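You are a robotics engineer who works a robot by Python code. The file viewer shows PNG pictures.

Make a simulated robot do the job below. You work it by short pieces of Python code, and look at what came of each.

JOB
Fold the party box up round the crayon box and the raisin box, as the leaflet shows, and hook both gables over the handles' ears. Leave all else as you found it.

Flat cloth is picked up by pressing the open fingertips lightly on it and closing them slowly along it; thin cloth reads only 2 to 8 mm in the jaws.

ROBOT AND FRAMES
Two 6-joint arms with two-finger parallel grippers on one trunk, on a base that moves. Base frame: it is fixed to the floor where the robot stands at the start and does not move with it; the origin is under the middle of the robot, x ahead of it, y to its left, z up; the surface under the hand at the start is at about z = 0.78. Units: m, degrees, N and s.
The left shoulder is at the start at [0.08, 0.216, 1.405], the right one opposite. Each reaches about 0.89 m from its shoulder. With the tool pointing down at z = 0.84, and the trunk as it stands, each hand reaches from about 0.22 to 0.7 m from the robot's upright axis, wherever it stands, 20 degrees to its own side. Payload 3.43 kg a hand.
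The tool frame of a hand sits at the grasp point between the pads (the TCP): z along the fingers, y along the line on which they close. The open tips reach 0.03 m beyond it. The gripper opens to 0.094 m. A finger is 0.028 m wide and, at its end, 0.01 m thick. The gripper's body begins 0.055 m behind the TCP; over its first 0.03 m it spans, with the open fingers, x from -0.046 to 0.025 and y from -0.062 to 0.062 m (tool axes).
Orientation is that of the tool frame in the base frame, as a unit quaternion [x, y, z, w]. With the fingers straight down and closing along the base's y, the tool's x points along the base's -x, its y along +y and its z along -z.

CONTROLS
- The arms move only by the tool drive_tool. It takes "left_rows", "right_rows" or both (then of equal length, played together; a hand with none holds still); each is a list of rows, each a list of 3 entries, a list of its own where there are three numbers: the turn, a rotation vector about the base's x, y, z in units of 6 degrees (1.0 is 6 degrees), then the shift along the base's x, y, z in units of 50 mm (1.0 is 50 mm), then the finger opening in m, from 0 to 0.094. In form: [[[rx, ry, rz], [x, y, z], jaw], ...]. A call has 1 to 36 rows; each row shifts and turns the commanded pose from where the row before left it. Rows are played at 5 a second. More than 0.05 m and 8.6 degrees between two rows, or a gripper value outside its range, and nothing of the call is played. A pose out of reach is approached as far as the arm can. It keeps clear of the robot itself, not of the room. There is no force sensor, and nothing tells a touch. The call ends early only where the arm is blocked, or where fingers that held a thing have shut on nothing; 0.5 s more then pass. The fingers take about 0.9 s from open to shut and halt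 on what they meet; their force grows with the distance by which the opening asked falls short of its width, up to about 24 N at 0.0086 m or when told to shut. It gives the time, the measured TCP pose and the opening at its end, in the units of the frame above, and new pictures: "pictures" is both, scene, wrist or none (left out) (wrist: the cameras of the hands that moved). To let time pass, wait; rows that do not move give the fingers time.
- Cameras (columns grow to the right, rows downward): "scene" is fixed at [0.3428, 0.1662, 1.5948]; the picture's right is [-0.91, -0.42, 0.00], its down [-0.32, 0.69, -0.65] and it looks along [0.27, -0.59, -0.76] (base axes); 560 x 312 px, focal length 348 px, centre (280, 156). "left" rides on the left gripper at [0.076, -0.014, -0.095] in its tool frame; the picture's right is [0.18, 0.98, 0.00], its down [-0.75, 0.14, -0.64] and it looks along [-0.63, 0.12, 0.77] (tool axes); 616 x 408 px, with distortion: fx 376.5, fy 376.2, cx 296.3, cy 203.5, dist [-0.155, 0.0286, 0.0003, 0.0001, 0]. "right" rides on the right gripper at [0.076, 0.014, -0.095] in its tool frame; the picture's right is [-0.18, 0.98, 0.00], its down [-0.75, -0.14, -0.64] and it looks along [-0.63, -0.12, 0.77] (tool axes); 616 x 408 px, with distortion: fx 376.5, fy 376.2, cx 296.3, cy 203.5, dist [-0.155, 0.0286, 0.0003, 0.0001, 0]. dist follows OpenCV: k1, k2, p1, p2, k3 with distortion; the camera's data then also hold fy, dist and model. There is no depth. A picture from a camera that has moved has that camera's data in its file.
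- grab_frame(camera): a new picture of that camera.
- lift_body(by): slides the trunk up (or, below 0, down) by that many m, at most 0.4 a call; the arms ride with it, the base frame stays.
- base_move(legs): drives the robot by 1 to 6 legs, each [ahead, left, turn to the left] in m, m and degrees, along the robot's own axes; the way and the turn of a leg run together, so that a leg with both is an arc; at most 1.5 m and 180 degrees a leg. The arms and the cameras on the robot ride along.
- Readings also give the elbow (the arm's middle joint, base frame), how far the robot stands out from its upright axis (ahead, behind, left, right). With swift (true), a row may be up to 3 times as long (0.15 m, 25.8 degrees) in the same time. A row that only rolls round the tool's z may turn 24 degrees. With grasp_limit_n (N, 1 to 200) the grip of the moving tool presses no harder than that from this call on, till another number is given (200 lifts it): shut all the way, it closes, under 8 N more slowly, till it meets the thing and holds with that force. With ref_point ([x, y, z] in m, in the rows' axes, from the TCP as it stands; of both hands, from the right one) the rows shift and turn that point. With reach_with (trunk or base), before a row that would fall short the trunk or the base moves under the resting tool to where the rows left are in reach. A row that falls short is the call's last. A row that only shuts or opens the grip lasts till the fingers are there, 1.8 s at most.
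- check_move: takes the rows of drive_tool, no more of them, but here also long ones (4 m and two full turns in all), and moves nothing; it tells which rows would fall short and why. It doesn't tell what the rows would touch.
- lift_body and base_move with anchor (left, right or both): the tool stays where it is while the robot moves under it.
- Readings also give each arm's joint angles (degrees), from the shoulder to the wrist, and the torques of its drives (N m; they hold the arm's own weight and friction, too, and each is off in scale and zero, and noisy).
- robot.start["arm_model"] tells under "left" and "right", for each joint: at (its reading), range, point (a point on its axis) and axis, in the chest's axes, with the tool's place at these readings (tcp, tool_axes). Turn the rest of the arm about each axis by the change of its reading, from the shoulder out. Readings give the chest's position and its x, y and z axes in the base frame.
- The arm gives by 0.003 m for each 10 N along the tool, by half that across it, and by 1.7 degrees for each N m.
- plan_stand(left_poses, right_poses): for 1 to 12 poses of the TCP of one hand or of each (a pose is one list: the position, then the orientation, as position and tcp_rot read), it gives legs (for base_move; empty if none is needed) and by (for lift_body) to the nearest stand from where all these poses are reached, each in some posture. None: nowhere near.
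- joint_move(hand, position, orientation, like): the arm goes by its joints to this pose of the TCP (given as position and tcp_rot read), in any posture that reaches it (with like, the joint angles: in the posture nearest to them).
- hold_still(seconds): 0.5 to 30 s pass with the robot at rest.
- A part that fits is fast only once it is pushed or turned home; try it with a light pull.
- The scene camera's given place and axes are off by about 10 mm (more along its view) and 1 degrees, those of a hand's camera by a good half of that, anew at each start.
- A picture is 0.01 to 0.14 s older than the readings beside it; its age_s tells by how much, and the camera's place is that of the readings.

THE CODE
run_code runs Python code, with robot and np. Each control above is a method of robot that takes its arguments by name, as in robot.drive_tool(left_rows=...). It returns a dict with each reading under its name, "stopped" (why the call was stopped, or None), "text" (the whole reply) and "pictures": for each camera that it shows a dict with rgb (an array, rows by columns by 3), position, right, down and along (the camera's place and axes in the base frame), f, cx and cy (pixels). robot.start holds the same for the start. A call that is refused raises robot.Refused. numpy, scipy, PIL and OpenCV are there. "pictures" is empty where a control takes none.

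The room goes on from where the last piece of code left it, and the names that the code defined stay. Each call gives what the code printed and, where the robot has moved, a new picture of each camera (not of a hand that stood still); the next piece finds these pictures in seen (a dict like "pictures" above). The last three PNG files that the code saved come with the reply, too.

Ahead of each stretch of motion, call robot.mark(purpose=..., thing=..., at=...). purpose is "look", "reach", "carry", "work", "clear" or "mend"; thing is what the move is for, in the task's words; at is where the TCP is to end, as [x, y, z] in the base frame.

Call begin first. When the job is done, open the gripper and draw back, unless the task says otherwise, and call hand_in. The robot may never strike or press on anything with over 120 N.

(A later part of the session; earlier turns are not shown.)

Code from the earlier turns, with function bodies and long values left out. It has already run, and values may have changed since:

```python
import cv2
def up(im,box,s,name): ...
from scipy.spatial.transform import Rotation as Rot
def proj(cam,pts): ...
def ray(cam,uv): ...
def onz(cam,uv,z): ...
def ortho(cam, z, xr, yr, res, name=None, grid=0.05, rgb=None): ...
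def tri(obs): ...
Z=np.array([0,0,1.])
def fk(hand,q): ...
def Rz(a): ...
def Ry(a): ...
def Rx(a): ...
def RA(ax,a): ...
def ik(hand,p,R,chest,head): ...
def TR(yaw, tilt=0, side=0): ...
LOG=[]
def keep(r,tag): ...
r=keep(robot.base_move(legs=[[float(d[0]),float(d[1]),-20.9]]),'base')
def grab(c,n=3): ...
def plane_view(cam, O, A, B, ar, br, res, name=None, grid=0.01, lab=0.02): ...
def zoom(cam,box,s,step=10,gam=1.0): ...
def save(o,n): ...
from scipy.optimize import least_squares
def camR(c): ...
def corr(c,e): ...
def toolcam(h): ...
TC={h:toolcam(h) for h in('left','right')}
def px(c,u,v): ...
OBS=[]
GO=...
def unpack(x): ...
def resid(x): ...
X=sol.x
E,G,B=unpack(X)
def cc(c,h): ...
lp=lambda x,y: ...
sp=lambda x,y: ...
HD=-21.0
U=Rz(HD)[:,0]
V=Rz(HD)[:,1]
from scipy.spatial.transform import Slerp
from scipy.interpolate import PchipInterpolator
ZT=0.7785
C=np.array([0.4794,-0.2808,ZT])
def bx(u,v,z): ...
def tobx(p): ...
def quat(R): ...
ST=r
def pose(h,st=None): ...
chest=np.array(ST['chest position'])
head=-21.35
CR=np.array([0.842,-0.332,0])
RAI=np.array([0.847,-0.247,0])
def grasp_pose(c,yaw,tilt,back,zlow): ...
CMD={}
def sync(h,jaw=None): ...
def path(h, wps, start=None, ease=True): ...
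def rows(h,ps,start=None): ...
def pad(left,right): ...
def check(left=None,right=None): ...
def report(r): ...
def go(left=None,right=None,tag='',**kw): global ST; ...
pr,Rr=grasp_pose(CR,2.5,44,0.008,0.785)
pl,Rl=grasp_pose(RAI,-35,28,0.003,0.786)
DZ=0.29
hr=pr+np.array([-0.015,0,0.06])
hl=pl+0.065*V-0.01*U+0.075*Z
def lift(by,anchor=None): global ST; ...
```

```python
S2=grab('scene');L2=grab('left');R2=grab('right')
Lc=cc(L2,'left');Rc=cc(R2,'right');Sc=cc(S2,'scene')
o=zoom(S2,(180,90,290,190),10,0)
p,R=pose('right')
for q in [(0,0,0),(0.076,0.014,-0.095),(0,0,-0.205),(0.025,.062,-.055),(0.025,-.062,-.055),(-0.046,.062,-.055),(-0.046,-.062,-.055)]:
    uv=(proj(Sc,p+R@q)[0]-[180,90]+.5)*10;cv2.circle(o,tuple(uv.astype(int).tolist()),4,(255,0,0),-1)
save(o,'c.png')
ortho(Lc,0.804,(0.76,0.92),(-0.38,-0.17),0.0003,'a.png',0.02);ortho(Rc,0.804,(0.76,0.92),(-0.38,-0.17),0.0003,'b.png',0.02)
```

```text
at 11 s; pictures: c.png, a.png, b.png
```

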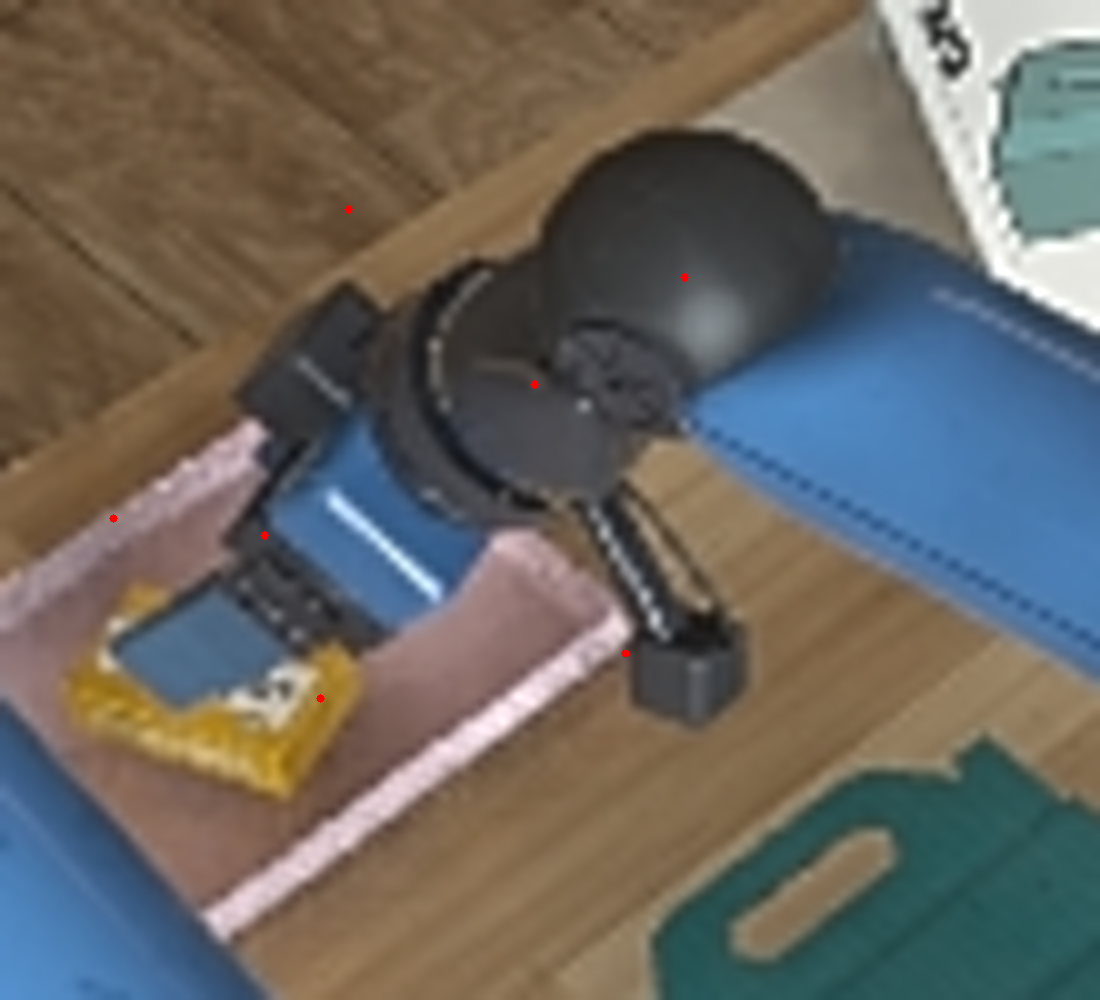

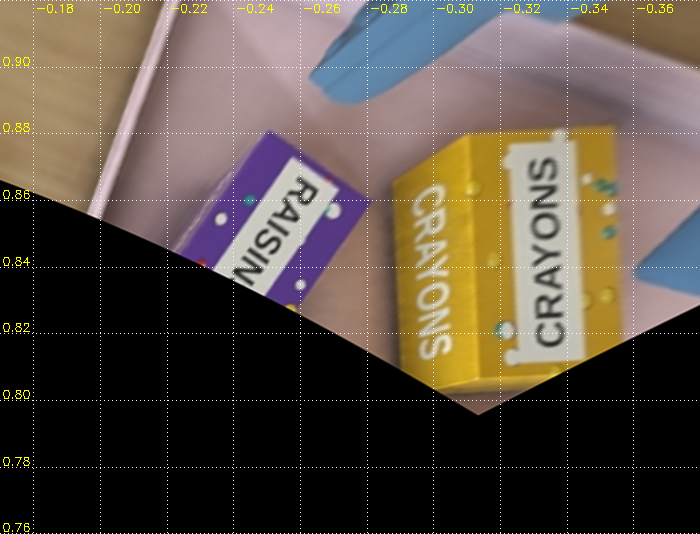

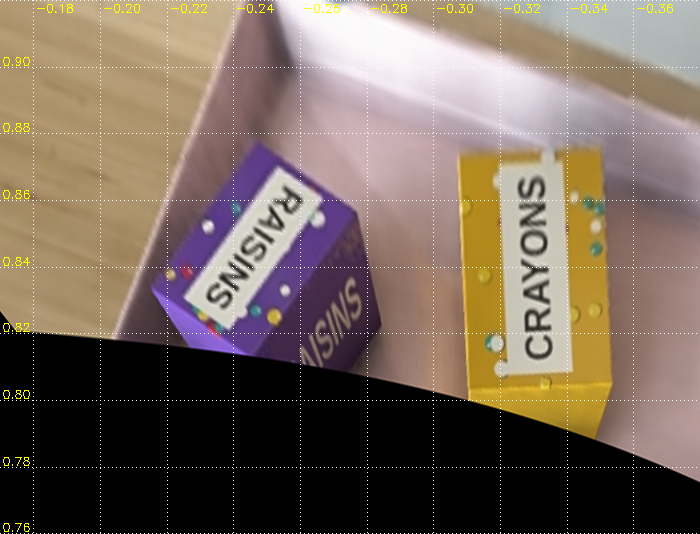

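```python
robot.mark(purpose='reach',thing='crayon box',at=pr.tolist())
go(right=path('right',[(6,pr,Rr,0.07)])+[(pr,Rr,0.0)],tag='gcr',grasp_limit_n=14,pictures='wrist');
```

```text
t 15.2 stopped None chest [0.0198, -0.1159, 1.1154]
left box [313.4 227.8 117.9] err [-3.1 -1.6  2.3] [ 0.2 -0.1 -0.2] jaw 0.0545 [4.4, 58.8, 0.0, 59.1, 8.3, -91.2, -16.3] [0.15, 24.58, -0.82, 6.93, 0.18, 0.77, -0.15]
right box [343.6  75.8  55.1] err [ 3.9  1.1 17.3] [-0.4 -2.4 -0.2] jaw 0.0001 [-21.9, 63.7, 0.0, 30.5, 1.4, -48.1, -2.4] [-0.94, 2.6, 0.0, -3.82, 0.21, -3.46, -0.02]
at 16 s; pictures: scene, right
```

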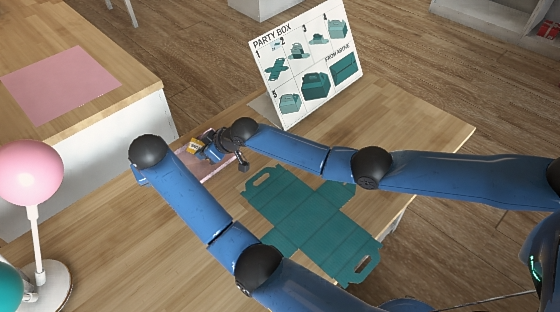

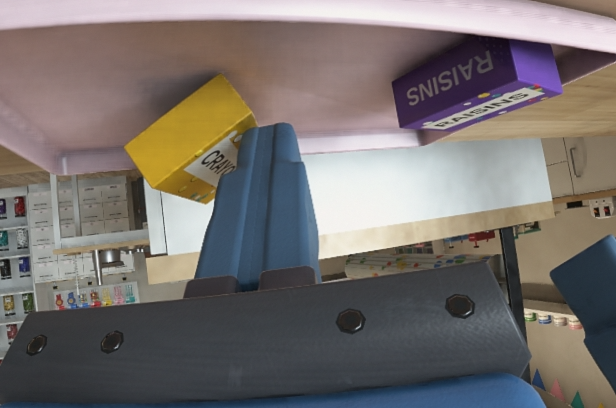

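```python
print(ST['text'])
S3=grab('scene');L3=grab('left');R3=grab('right')
save(np.hstack([zoom(S2,(160,100,270,200),6,0),zoom(S3,(160,100,270,200),6,0)]),'a.png')
save(np.vstack([zoom(L2,(0,0,350,190),3,0),zoom(L3,(0,0,350,190),3,0)]),'b.png')
save(zoom(R3,(80,40,360,260),4,0),'c.png')
st=(hr,Rr,0.07)
print(np.round([x[1] for x in rows('right',path('right',[(6,pr,Rr,0.07)],start=st),start=st)],3))
print(pr,pose('right',LOG[-2][1])[0],pose('right')[0])
```

```text
t: 15.2
left_position: [0.8536, -0.1804, 0.8964]
left_tcp_rot: [0.294, 0.925, -0.071, 0.231]
left_opening: 0.0545
left_joint angles: [4.4, 58.8, 0.0, 59.1, 8.3, -91.2, -16.3]
left_joint torques: [0.15, 24.58, -0.82, 6.93, 0.18, 0.77, -0.15]
left_elbow: [0.4915, -0.0429, 0.9592]
right_position: [0.8273, -0.3332, 0.8336]
right_tcp_rot: [-0.02, 0.919, 0.004, 0.394]
right_opening: 0.0001
right_joint angles: [-21.9, 63.7, 0.0, 30.5, 1.4, -48.1, -2.4]
right_joint torques: [-0.94, 2.6, 0.0, -3.82, 0.21, -3.46, -0.02]
right_elbow: [0.362, -0.3427, 0.9877]
right joints allow a turn about the tool's z of: [170.0, -170.0]
trunk travel left (down, up): [-0.446, 0.394]
robot x, y, heading: [0.0251, -0.1147, -21.1]
stands out: [0.858, 0.396, 0.367, 0.33]
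chest position: [0.0198, -0.1159, 1.1154]
chest axes: [[0.9318, -0.3629, 0.0034], [0.3629, 0.9318, 0.0003], [-0.0033, 0.0009, 1.0]]
[[ 0.022  0.    -0.089]
 [ 0.056  0.    -0.222]
 [ 0.072  0.    -0.289]
 [ 0.072  0.    -0.289]
 [ 0.056  0.    -0.222]
 [ 0.022  0.    -0.089]]
[ 0.8232 -0.3328  0.8163] [ 0.809  -0.3338  0.8757] [ 0.8273 -0.3332  0.8336]
at 16 s; pictures: a.png, b.png, c.png
```

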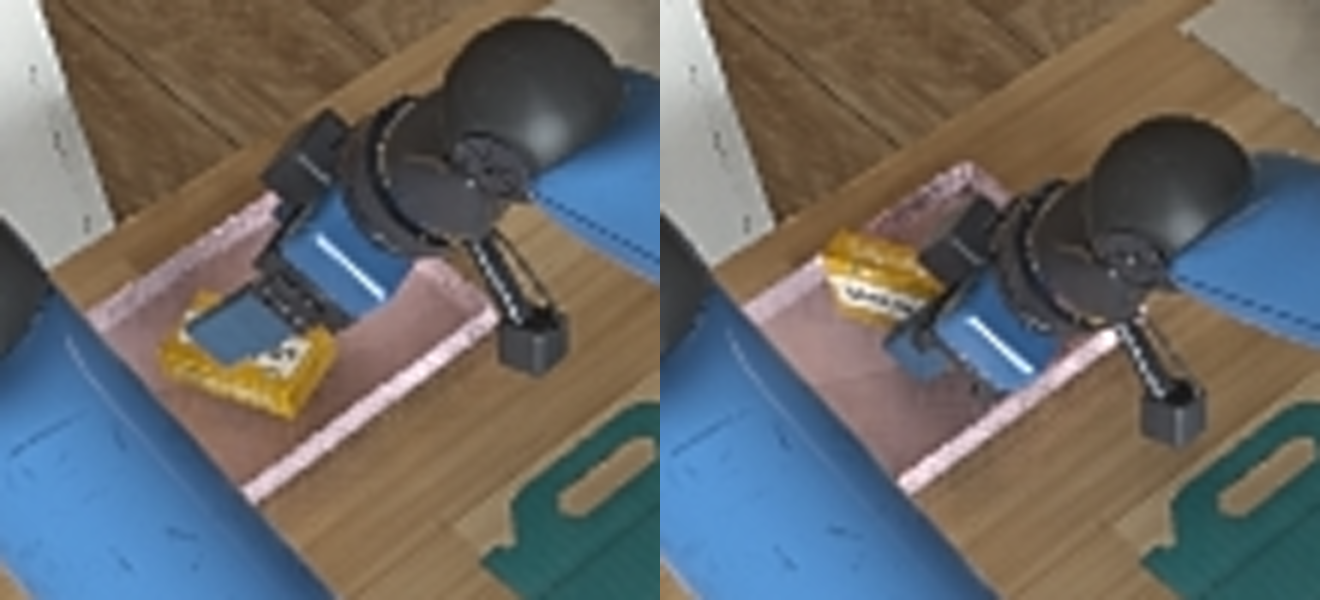

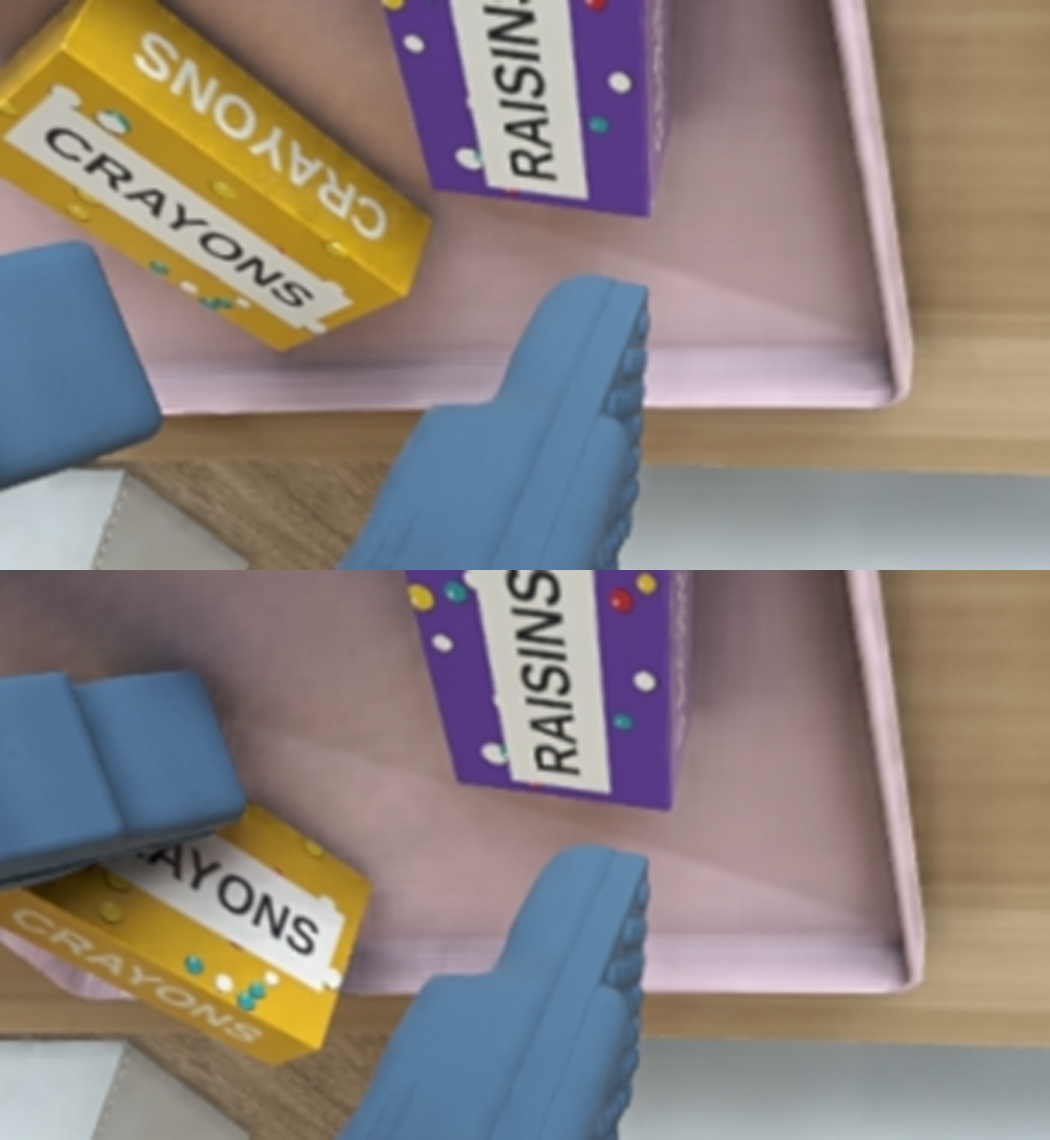

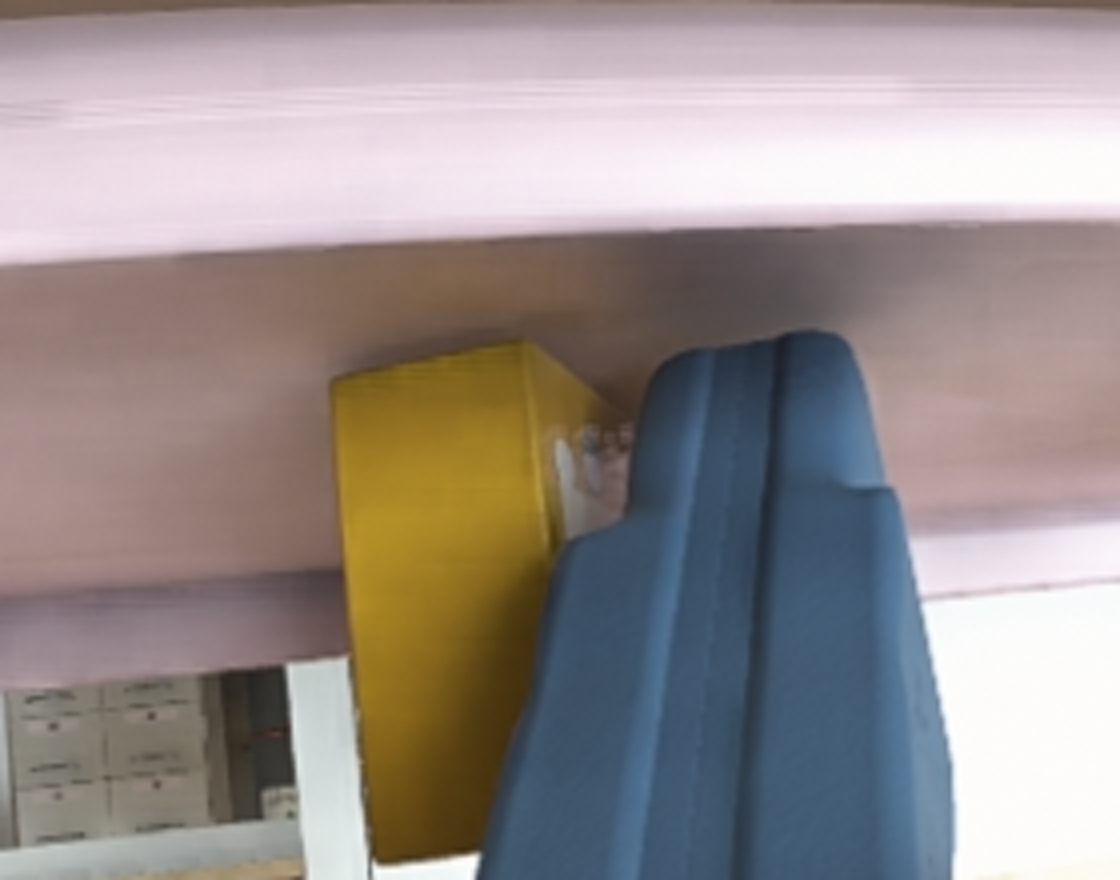

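```python
R3=grab('right');Rc=cc(R3,'right')
for uv in [(80+333/4,40+380/4),(80+527/4,40+340/4),(80+630/4,40+418/4)]: print(onz(Rc,uv,0.782))
p1=pr+np.array([-0.005,-0.022,0.065])
robot.mark(purpose='mend',thing='crayon box',at=p1.tolist())
go(right=path('right',[(5,pr+np.array([-0.003,0.003,0.055]),Rr,0.0),(3,p1,Rr,0.0)])+[(p1,Rr,0.07)],tag='up',pictures='wrist');
```

```text
[ 0.8232 -0.37    0.782 ]
[ 0.8221 -0.3509  0.782 ]
[ 0.85   -0.3483  0.782 ]
t 18.5 stopped None chest [0.0242, -0.1166, 1.1149]
left box [316.8 226.8 114.6] err [ 0.3 -2.7 -1. ] [ 0.3 -0.  -0.3] jaw 0.0545 [4.4, 58.8, 0.0, 59.1, 8.3, -91.2, -16.3] [0.21, 24.84, -0.8, 7.32, 0.17, 0.74, -0.16]
right box [343.6  50.8  99.2] err [ 0.7 -1.5 -3.6] [ 0.4  0.1 -0. ] jaw 0.0697 [-19.9, 62.8, 0.0, 41.7, 3.4, -60.7, -4.3] [-0.11, 24.02, 0.47, 7.93, -0.03, 0.81, -0.08]
at 19 s; pictures: scene, right
```

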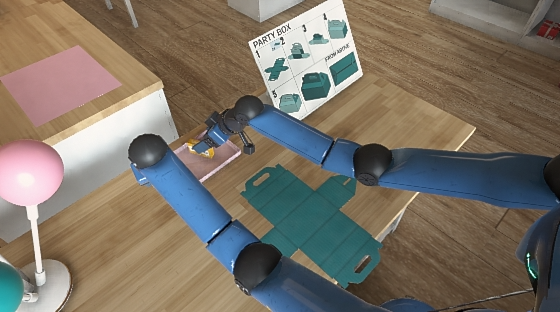

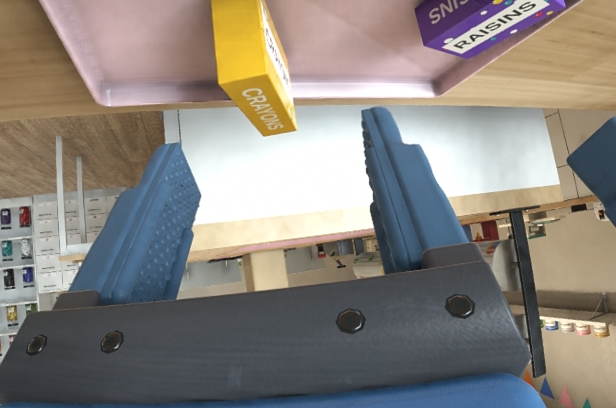

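```python
L4=grab('left');R4=grab('right')
Lc=cc(L4,'left');Rc=cc(R4,'right')
save(np.hstack([ortho(Lc,0.825,(0.78,0.92),(-0.42,-0.28),0.0003,None,0.02),ortho(Rc,0.825,(0.78,0.92),(-0.42,-0.28),0.0003,None,0.02)]),'a.png')
save(zoom(L4,(0,0,350,190),3,0),'b.png')
save(zoom(R4,(180,0,400,160),5,10),'c.png')
```

```text
at 19 s; pictures: a.png, b.png, c.png
```

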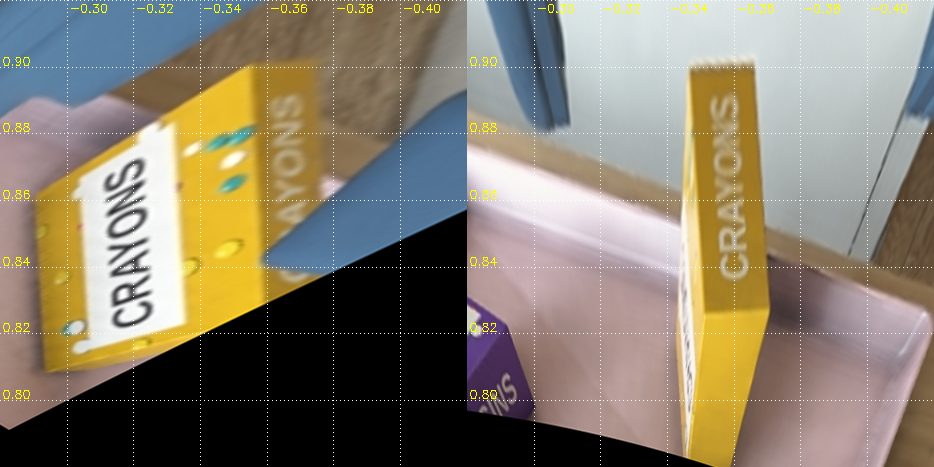

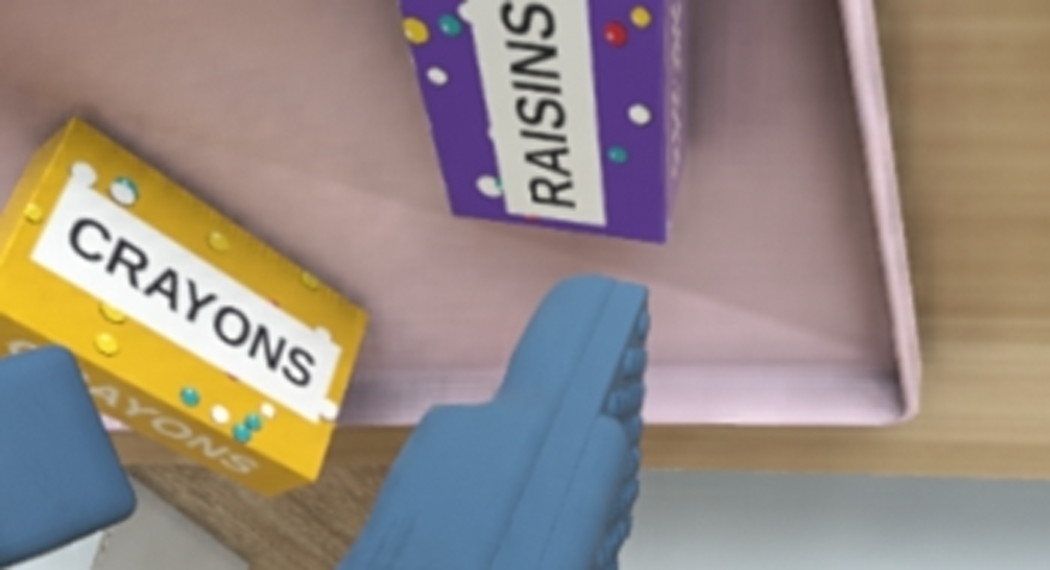

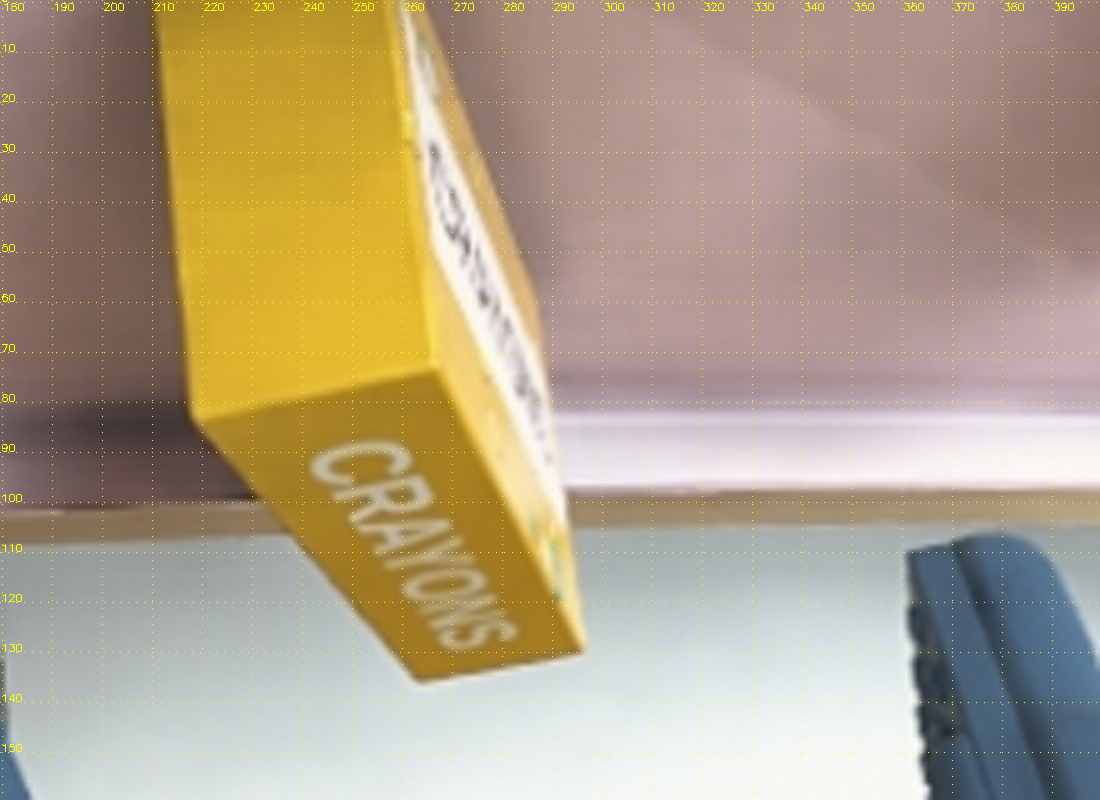

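```python
CR=np.array([0.858,-0.359,0])
pr,Rr=grasp_pose(CR,3.3,44,0.008,0.797)
robot.mark(purpose='reach',thing='crayon box',at=pr.tolist())
r=go(right=path('right',[(6,pr,Rr,0.07)]),tag='gcr2',pictures='wrist')
if np.linalg.norm(pose('right')[0]-pr)<0.006 and r['right_opening']>0.06:
    go(right=[(pr,Rr,0.0)],tag='gcr3',pictures='wrist')
```

```text
t 20.1 stopped None chest [0.0243, -0.1166, 1.1149]
left box [316.7 226.7 114.5] err [ 0.2 -2.7 -1.1] [ 0.3 -0.  -0.3] jaw 0.0545 [4.4, 58.8, 0.0, 59.1, 8.3, -91.2, -16.3] [0.2, 24.96, -0.94, 6.99, 0.16, 0.78, -0.17]
right box [360.4  52.   61.1] err [-4.  -2.9 11.3] [ 0.3  0.1 -0.3] jaw 0.0697 [-19.4, 72.4, 0.0, 14.7, 5.2, -43.4, -7.1] [-0.43, 24.27, 0.21, 7.75, 0.0, 0.76, -0.14]
at 20 s; pictures: scene, right
```

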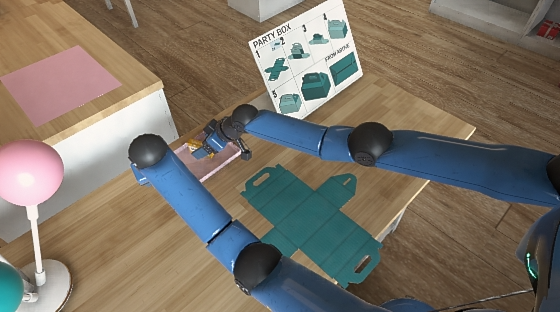

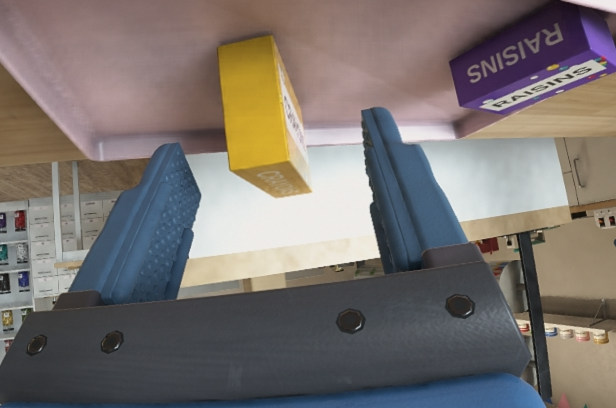

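```python
print(ST['text']);print(ST.keys())
print(ik('right',pr,Rr,np.array(ST['chest position']),-21.3))
R5=grab('right');print(R5['position'],ST['pictures']['right']['position'],pose('right')[0])
```

```text
t: 20.1
left_position: [0.8563, -0.1826, 0.893]
left_tcp_rot: [0.295, 0.925, -0.071, 0.23]
left_opening: 0.0545
left_joint angles: [4.4, 58.8, 0.0, 59.1, 8.3, -91.2, -16.3]
left_joint torques: [0.2, 24.96, -0.94, 6.99, 0.16, 0.78, -0.17]
left_elbow: [0.4915, -0.0429, 0.9592]
right_position: [0.8345, -0.3614, 0.8396]
right_tcp_rot: [-0.023, 0.927, 0.012, 0.374]
right_opening: 0.0697
right_joint angles: [-19.4, 72.4, 0.0, 14.7, 5.2, -43.4, -7.1]
right_joint torques: [-0.43, 24.27, 0.21, 7.75, 0.0, 0.76, -0.14]
right_elbow: [0.3744, -0.3607, 1.0405]
right hand out of reach, approached as far as the arm can: row 5 (row 5: the arm is stretched; short by 0.011 m and 0.0 degrees)
right joints allow a turn about the tool's z of: [180.0, -160.0]
trunk travel left (down, up): [-0.446, 0.394]
robot x, y, heading: [0.0251, -0.1148, -21.1]
stands out: [0.89, 0.396, 0.367, 0.33]
chest position: [0.0243, -0.1166, 1.1149]
chest axes: [[0.9316, -0.3635, -0.0004], [0.3635, 0.9316, 0.0], [0.0004, -0.0001, 1.0]]
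dict_keys(['stopped', 'text', 't', 'left_position', 'left_tcp_rot', 'left_opening', 'left_joint angles', 'left_joint torques', 'left_elbow', 'right_position', 'right_tcp_rot', 'right_opening', 'right_joint angles', 'right_joint torques', 'right_elbow', 'right hand out of reach, approached as far as the arm can', "right joints allow a turn about the tool's z of", 'trunk travel left (down, up)', 'robot x, y, heading', 'stands out', 'chest position', 'chest axes', 'pictures'])
far 0.007
[ 0.7148 -0.354   0.8542] [ 0.7148 -0.354   0.8542] [ 0.8345 -0.3614  0.8396]
at 20 s; pictures: none, as the robot has not moved
```

```python
sync('right',0.07)
go(right=[CMD['right'][:2]+(0.0,)],tag='gcr3',pictures='wrist');
```

```text
t 22.6 stopped None chest [0.0237, -0.1173, 1.1135]
left box [316.4 226.7 114.8] err [-0.1 -2.7 -0.8] [ 0.3 -0.  -0.3] jaw 0.0545 [4.4, 58.9, 0.0, 59.1, 8.3, -91.3, -16.3] [0.06, 24.83, -0.75, 7.2, 0.15, 0.77, -0.19]
right box [360.2  51.9  61.7] err [-0.2 -0.1  0.6] [ 0.  -0.1  0.5] jaw 0.0194 [-19.3, 73.0, 0.0, 13.8, 5.9, -43.1, -8.0] [-0.22, 22.74, 0.06, 5.91, -0.09, 0.43, -0.08]
at 23 s; pictures: scene, right
```

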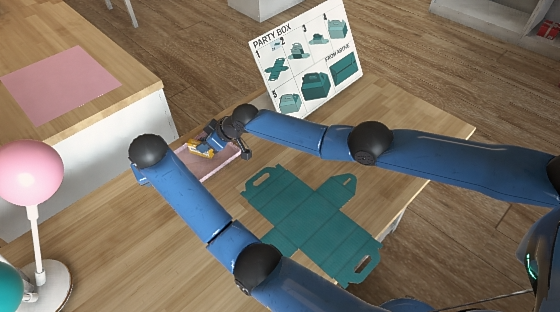

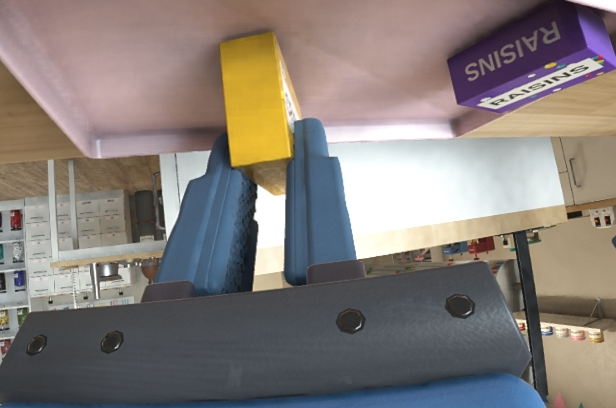

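```python
pr_g,Rr_g=CMD['right'][:2]
sync('left',0.0545)
RAI=np.array([0.848,-0.248,0]);pl,Rl=grasp_pose(RAI,-35,28,0.005,0.786)
p1=pr_g+np.array([-0.045,-0.04,0.07])
robot.mark(purpose='reach',thing='raisin box (while the crayon box is lifted)',at=pl.tolist())
rp=path('right',[(3,pr_g+np.array([-0.012,-0.004,0.035]),None,0.0),(4,p1,None,0.0)])
lp_=path('left',[(2,None,None,None),(6,pl+0.045*Z,Rl,None),(5,pl,Rl,None)])
check(left=lp_,right=rp)
def report(r):
    print('t',r['t'],'stopped',r['stopped'],'chest',r['chest position'],[(k,r[k]) for k in r if 'reach' in k])
    for h in('left','right'):
        p,R=pose(h,r);e=p-CMD[h][0]
        print(h,'box',np.round(tobx(p)*1000,1),'err',np.round(np.array([e@U,e@V,e[2]])*1000,1),np.round(Rot.from_matrix(R@CMD[h][1].T).as_rotvec(degrees=True),1),'jaw',r[h+'_opening'],r[h+'_joint angles'],r[h+'_joint torques'])
go(left=lp_,right=rp,tag='gra',pictures='wrist');
```

```text
left_rows 13 max deg 0.1 mm 16
right_rows 13 max deg 0.0 mm 20
every row is in reach
t 26.1 stopped None chest [0.0242, -0.1175, 1.1135] []
left box [325.3 165.   41.1] err [-0.6  0.7  0.5] [-0.1 -0.1  0.3] jaw 0.0545 [-1.3, 55.7, 0.0, 51.9, 5.9, -80.0, -11.8] [0.12, 24.69, -0.75, 7.65, 0.12, 0.76, -0.19]
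right box [331.4  -0.6 131.3] err [-1.3  0.9  0.2] [-0.1  0.1  0.5] jaw 0.0194 [-15.6, 58.0, 0.0, 57.9, 6.9, -72.4, -8.5] [-0.58, 23.06, -0.32, 7.7, 0.02, 0.86, -0.1]
at 26 s; pictures: scene, right, left
```

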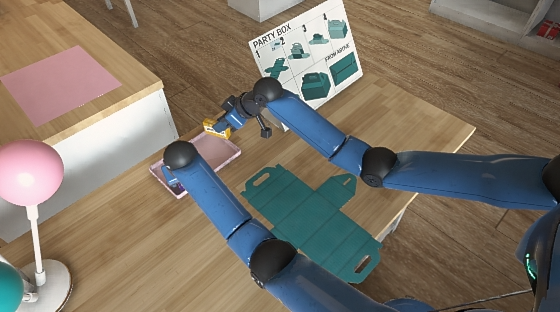

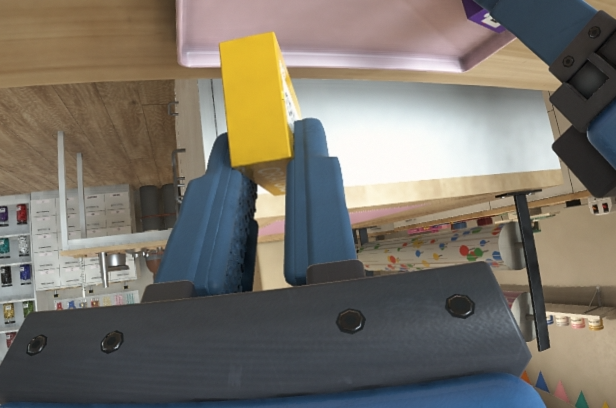

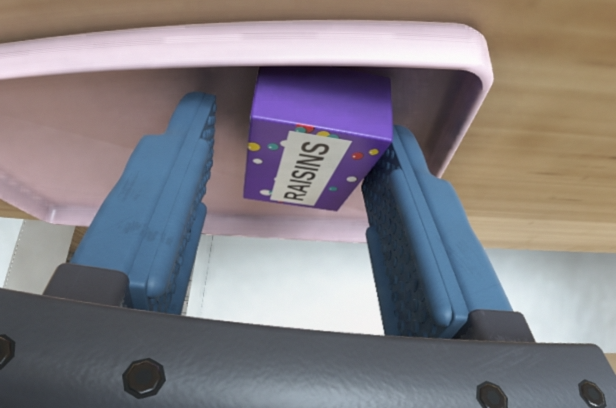

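```python
L6=grab('left');Lc=cc(L6,'left')
q=np.array([onz(Lc,uv,0.804) for uv in[(252,116),(391,138),(338,211),(244,196)]]);print(q,q.mean(0))
off=(q.mean(0)-pose('left')[0])@Rl[:,1];print(off)
pl=pl+off*Rl[:,1];RAI=q.mean(0)
r=go(left=[(pl,Rl,0.05),(pl,Rl,0.0)],tag='gra2',pictures='wrist',grasp_limit_n=14)
if 0.03<r['left_opening']<0.042:
    robot.mark(purpose='carry',thing='crayon box and raisin box',at=bx(0,0,0.05).tolist())
    lift(0.30)
```

```text
[[ 0.8205 -0.2491  0.804 ]
 [ 0.8411 -0.2187  0.804 ]
 [ 0.889  -0.2506  0.804 ]
 [ 0.8655 -0.2804  0.804 ]] [ 0.854  -0.2497  0.804 ]
0.0015330010575009749
t 27.5 stopped None chest [0.0242, -0.1175, 1.1135] []
left box [325.9 166.9  39.8] err [-0.3  1.1 -0.8] [ 0.  -0.   0.3] jaw 0.0371 [-1.1, 55.9, 0.0, 51.6, 6.0, -80.0, -12.0] [-0.27, 24.57, -0.72, 7.99, 0.22, 0.72, -0.16]
right box [331.4  -0.6 131.3] err [-1.3  0.9  0.2] [-0.1  0.1  0.5] jaw 0.0194 [-15.6, 58.0, 0.0, 57.9, 6.9, -72.4, -8.5] [-0.13, 23.56, 0.06, 7.44, 0.1, 0.87, -0.11]
t 31.9 stopped None chest [0.0257, -0.1174, 1.4143] []
left box [326.9 166.5 339.9] err [ 0.7  0.7 -0.7] [-0.1  0.1  0.3] jaw 0.0371 [-1.1, 55.9, 0.0, 51.3, 6.0, -79.8, -12.0] [0.49, 25.41, -0.49, 7.91, 0.18, 0.68, -0.14]
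right box [332.   -0.  429.3] err [-0.8  1.4 -1.8] [-0.1  0.1  0.5] jaw 0.0194 [-15.6, 57.9, 0.0, 57.8, 6.9, -72.3, -8.5] [-0.78, 24.03, 0.37, 8.0, 0.03, 0.78, -0.12]
at 32 s; pictures: scene, right, left
```

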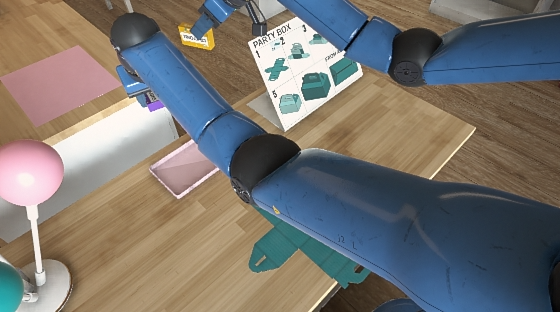

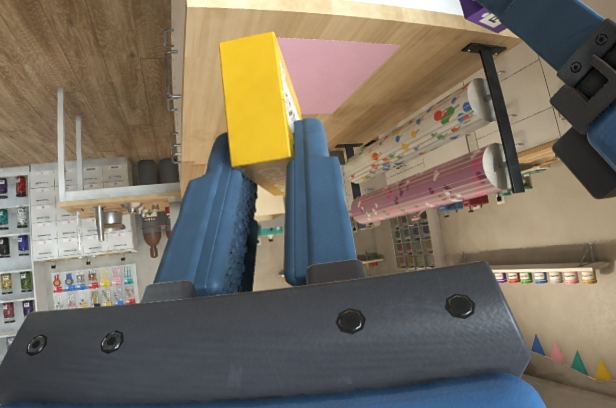

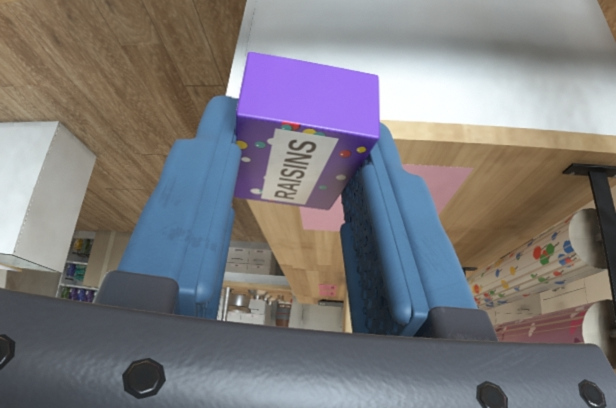

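```python
def BR(yaw,tilt=0,side=0): return TR(HD+yaw,tilt,side)
def ikb(h,p,R,cz=None):
    ch=np.array(ST['chest position']);
    if cz: ch[2]=cz
    return ik(h,p,R,ch,np.degrees(np.arctan2(ST['chest axes'][0][1],ST['chest axes'][0][0])))
PRp=bx(0,-0.0545,0.0595);RRp=BR(90,44);PLp=bx(0,0.052,0.0385);RLp=BR(-90,28)
print(ikb('right',PRp,RRp),ikb('left',PLp,RLp))
rp=path('right',[(20,PRp+0.035*Z,RRp,0.0)]);lp_=path('left',[(20,PLp+0.035*Z+0.008*V,RLp,0.0)])
check(left=lp_,right=rp)
robot.mark(purpose='carry',thing='crayon box and raisin box',at=PRp.tolist())
go(left=lp_,right=rp,tag='hover',pictures='wrist');
```

```text
([([-4, 9, 0, 74, 44, -82, -92], True), ([-4, 9, 0, 74, -136, 82, 88], True)], 'elbow z 1.062') ([([-8, 9, 0, 76, 28, -82, -85], True), ([-8, 9, 0, 76, -152, 82, 95], True)], 'elbow z 1.062')
left_rows 20 max deg 5.7 mm 32
right_rows 20 max deg 4.9 mm 36
every row is in reach
t 36.4 stopped None chest [0.0239, -0.1175, 1.4151] []
left box [-1.2 61.8 73.8] err [-1.2  1.8  0.3] [-0.2  0.3  0.4] jaw 0.0371 [-6.3, 7.7, 0.0, 84.1, 28.2, -88.4, -82.9] [0.03, 11.69, -0.6, 7.45, 0.59, 0.21, -0.12]
right box [ -2.4 -53.2  94.5] err [-2.4  1.3  0. ] [-0.2  0.2  0.4] jaw 0.0194 [-4.7, 8.1, 0.0, 81.6, 43.8, -87.1, -87.3] [-0.49, 10.47, -0.17, 6.93, 0.98, 0.09, -0.1]
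at 36 s; pictures: scene, right, left
```

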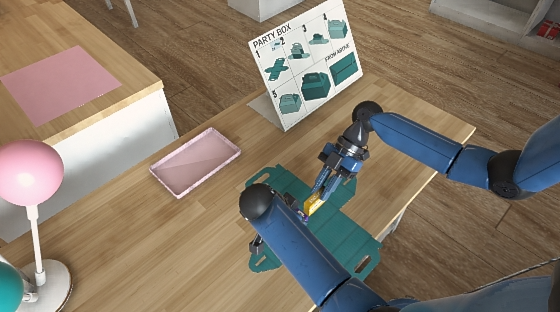

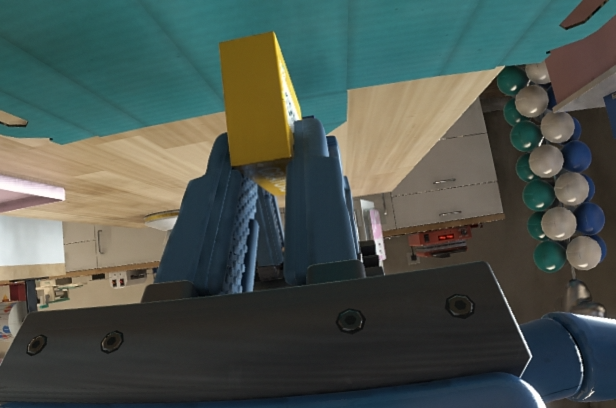

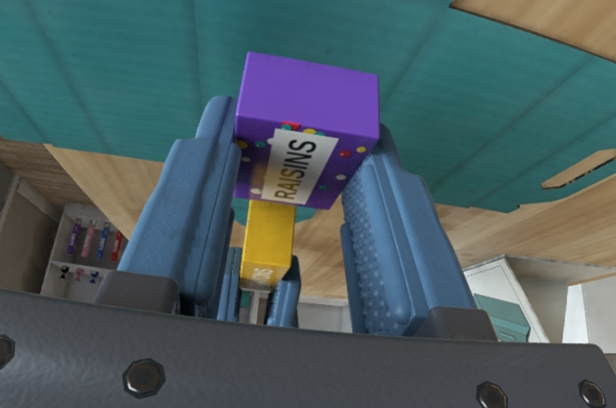

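```python
L7=grab('left');R7=grab('right');ST7=ST
def overlay(cam,h,pts,box,s,step=10,gam=0.8):
    o=zoom(cam,box,s,step,gam);c=cc(cam,h)
    for nm,p in pts.items():
        uv=(proj(c,p)[0]-box[:2]+.5)*s
        if np.all(np.abs(uv)<3000):
            cv2.circle(o,tuple(np.round(uv).astype(int).tolist()),2,(255,0,0),-1);cv2.putText(o,nm,tuple((uv+5).astype(int).tolist()),0,0.4,(255,80,80),1)
    return o
save(overlay(L7,'left',B,(400,0,616,230),5),'a.png')
save(overlay(R7,'right',B,(320,0,616,150),5),'b.png')
save(np.hstack([overlay(R7,'right',B,(0,90,110,160),7),overlay(L7,'left',B,(0,110,100,180),7)]),'c.png')
```

```text
at 36 s; pictures: a.png, b.png, c.png
```

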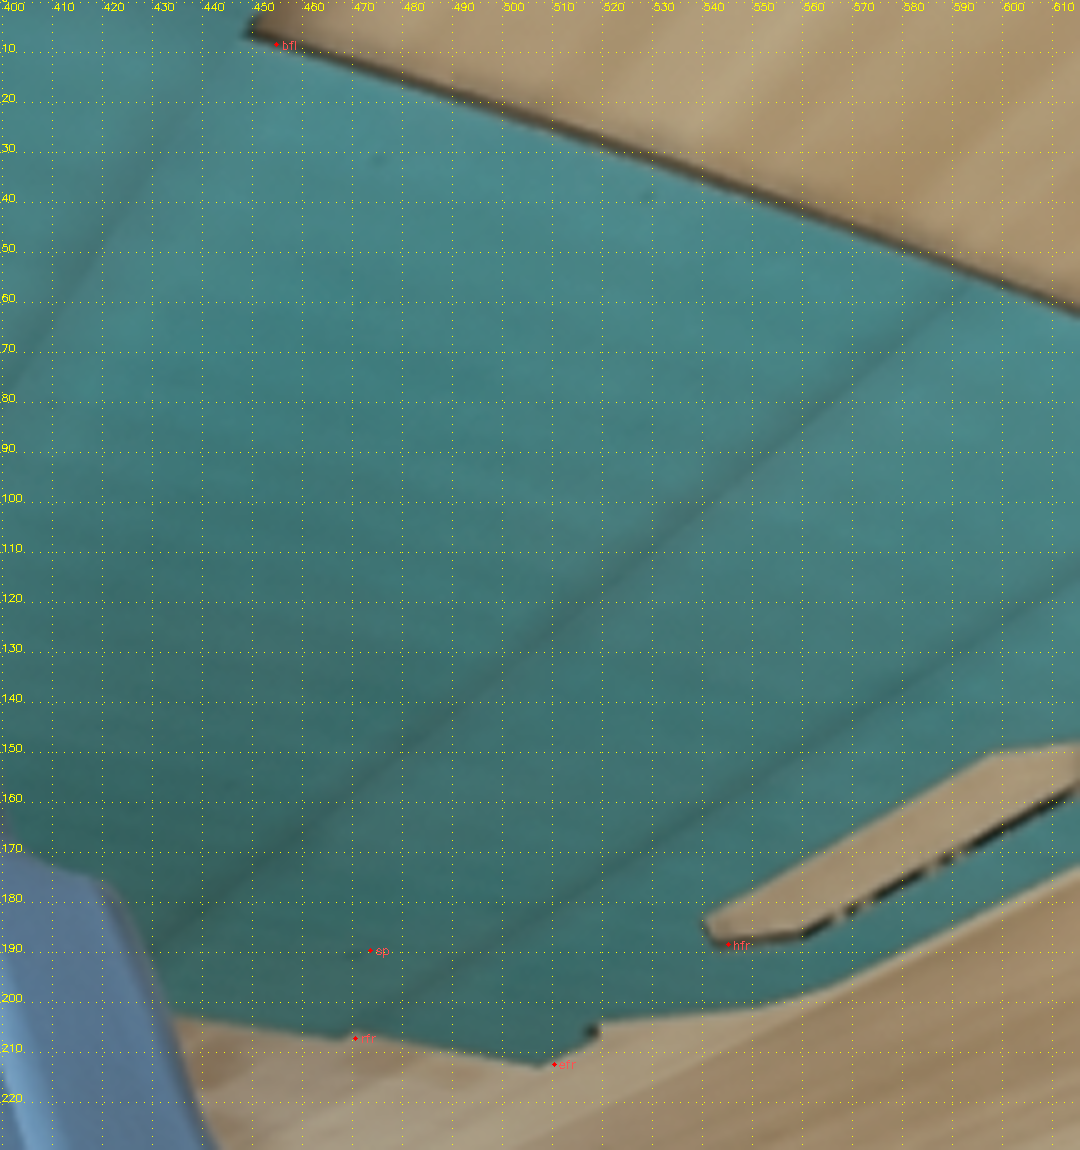

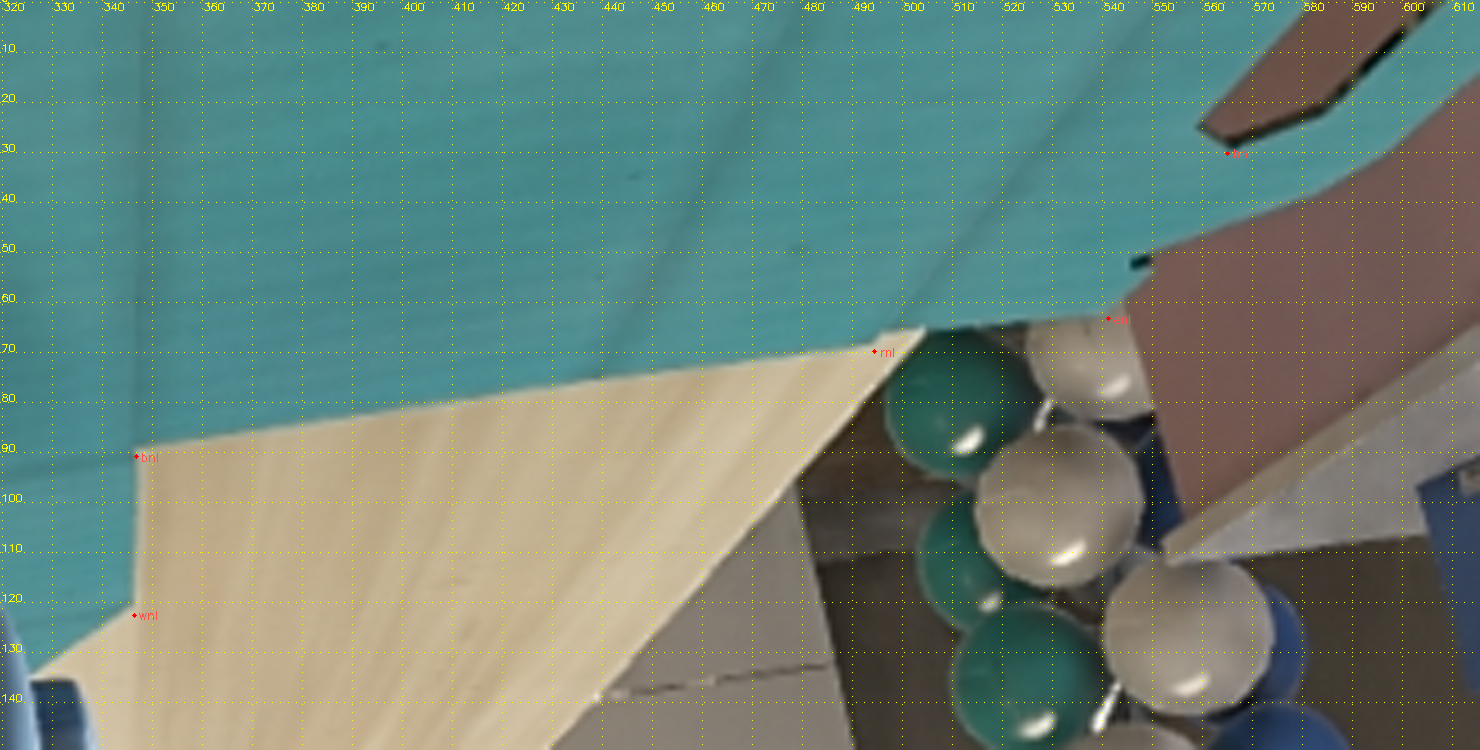

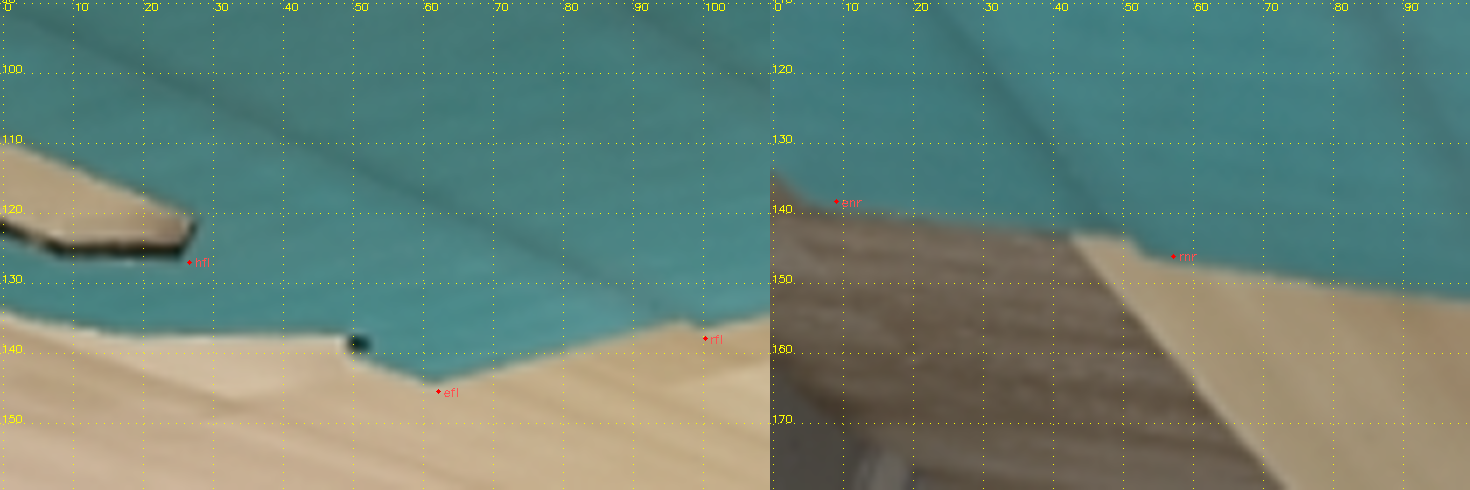

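```python
for nm,uv in dict(bfl=(447.5,7.2),rfr=(467.5,207.6),efr=(507.3,212.8),hfr=(542,189),enr=(5,139),rnr=(53.3,146.5)).items(): OBS.append(('left',L7,nm,np.array(uv),0.7))
for nm,uv in dict(bnl=(346.7,89.2),wnl=(346.3,121.5),rnl=(494,68.4),enl=(541.5,62.3),hnl=(565.5,29.5),hfl=(25.3,126.6),efl=(61.8,144.3),rfl=(99.7,136.5)).items(): OBS.append(('right',R7,nm,np.array(uv),0.7))
def runBA():
    global X,E,G,B,DP
    ids=[]
    for h,c,*_ in OBS:
        if h!='scene' and id(c) not in ids: ids.append(id(c))
    def res(x):
        E,G,B=unpack(x);o=[];D=x[43:].reshape(-1,6)
        for h,c,nm,uv,s in OBS:
            e=E[h]+(D[ids.index(id(c))] if h!='scene' else 0)
            o+=list((proj(corr(c,e),B[nm])[0]-uv)/s)
        for h in GO:
            for nm,uv in GO[h].items(): o+=list((proj(corr(TC[h],E[h]),G[nm])[0]-uv)/(1.0 if nm[0]=='t' else 2))
        for h,(sp,sr) in dict(left=(.006,.01),right=(.006,.01),scene=(.01,.015)).items(): o+=list(E[h][:3]/sp/[1,1,2])+list(E[h][3:]/sr)
        o+=[(x[18]-.014)/.001,(x[19]-.03)/.001,(x[24]-.047)/.0005]
        o+=list((D/([.0008]*3+[.002]*3)).ravel())
        return np.array(o)
    n=len(ids)*6
    sol=least_squares(res,np.r_[X[:43],np.zeros(n)],x_scale=np.r_[np.full(28,.01),1,np.full(14+n,.01)]);X=sol.x
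    sd=np.sqrt(np.diag(np.linalg.inv(sol.jac.T@sol.jac)));E,G,B=unpack(X);DP=X[43:].reshape(-1,6)
    print(sol.cost,len(sol.fun));print(X[:18].reshape(3,6));print(X[18:25]);print(X[25:29],sd[25:29]);print(X[29:37]);print(DP)
# average the camera's place in the tool frame over all readings
for h in('left','right'):
    ps=[];Rs=[]
    for tag,r in LOG:
        if h in r['pictures']:
            c=r['pictures'][h];p,R=pose(h,r);ps.append(R.T@(c['position']-p));Rs.append(R.T@camR(c))
    print(h,np.array(ps).round(4).tolist())
    TC[h]['position']=(np.mean(ps,0)+np.array([0.076,-0.014 if h=='left' else 0.014,-0.095]))/2
    TC[h]['right'],TC[h]['down'],TC[h]['along']=Rot.from_matrix(np.array(Rs)).mean().as_matrix().T
runBA()
```

```text
left [[0.0765, -0.0125, -0.0965], [0.0755, -0.0151, -0.0955], [0.0758, -0.0143, -0.0947], [0.0752, -0.0148, -0.0971], [0.0763, -0.0141, -0.0956]]
right [[0.0742, 0.0131, -0.0942], [0.0771, 0.0137, -0.0932], [0.0753, 0.0137, -0.0962], [0.0762, 0.015, -0.0939], [0.0757, 0.0136, -0.0932], [0.0753, 0.0156, -0.0942], [0.0759, 0.0153, -0.095], [0.0768, 0.0137, -0.0949]]
15.601172609204767 179
[[ 0.0001 -0.0023  0.0169 -0.012   0.0051  0.0025]
 [ 0.0076 -0.0005 -0.0044  0.0083  0.0076  0.0011]
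 [-0.007   0.0019 -0.0124 -0.0068 -0.0037  0.0079]]
[ 0.0137  0.0297  0.0243 -0.0636  0.0394  0.0216  0.0475]
[  0.4799  -0.2799   0.7805 -20.7908] [0.0006 0.0005 0.0009 0.1351]
[0.0441 0.0798 0.1891 0.0777 0.1815 0.0307 0.1531 0.1508]
[[-0.0004  0.0007 -0.0003 -0.0014 -0.0007 -0.0006]
 [ 0.0007 -0.0007  0.      0.0007  0.0008  0.0001]
 [-0.0001 -0.0002 -0.0002  0.0005 -0.0003  0.0002]
 [ 0.0007 -0.0001  0.0002  0.0004  0.0013  0.0007]
 [ 0.0003 -0.0001 -0.0001  0.0001  0.0003  0.0002]]
at 36 s; pictures: none, as the robot has not moved
```

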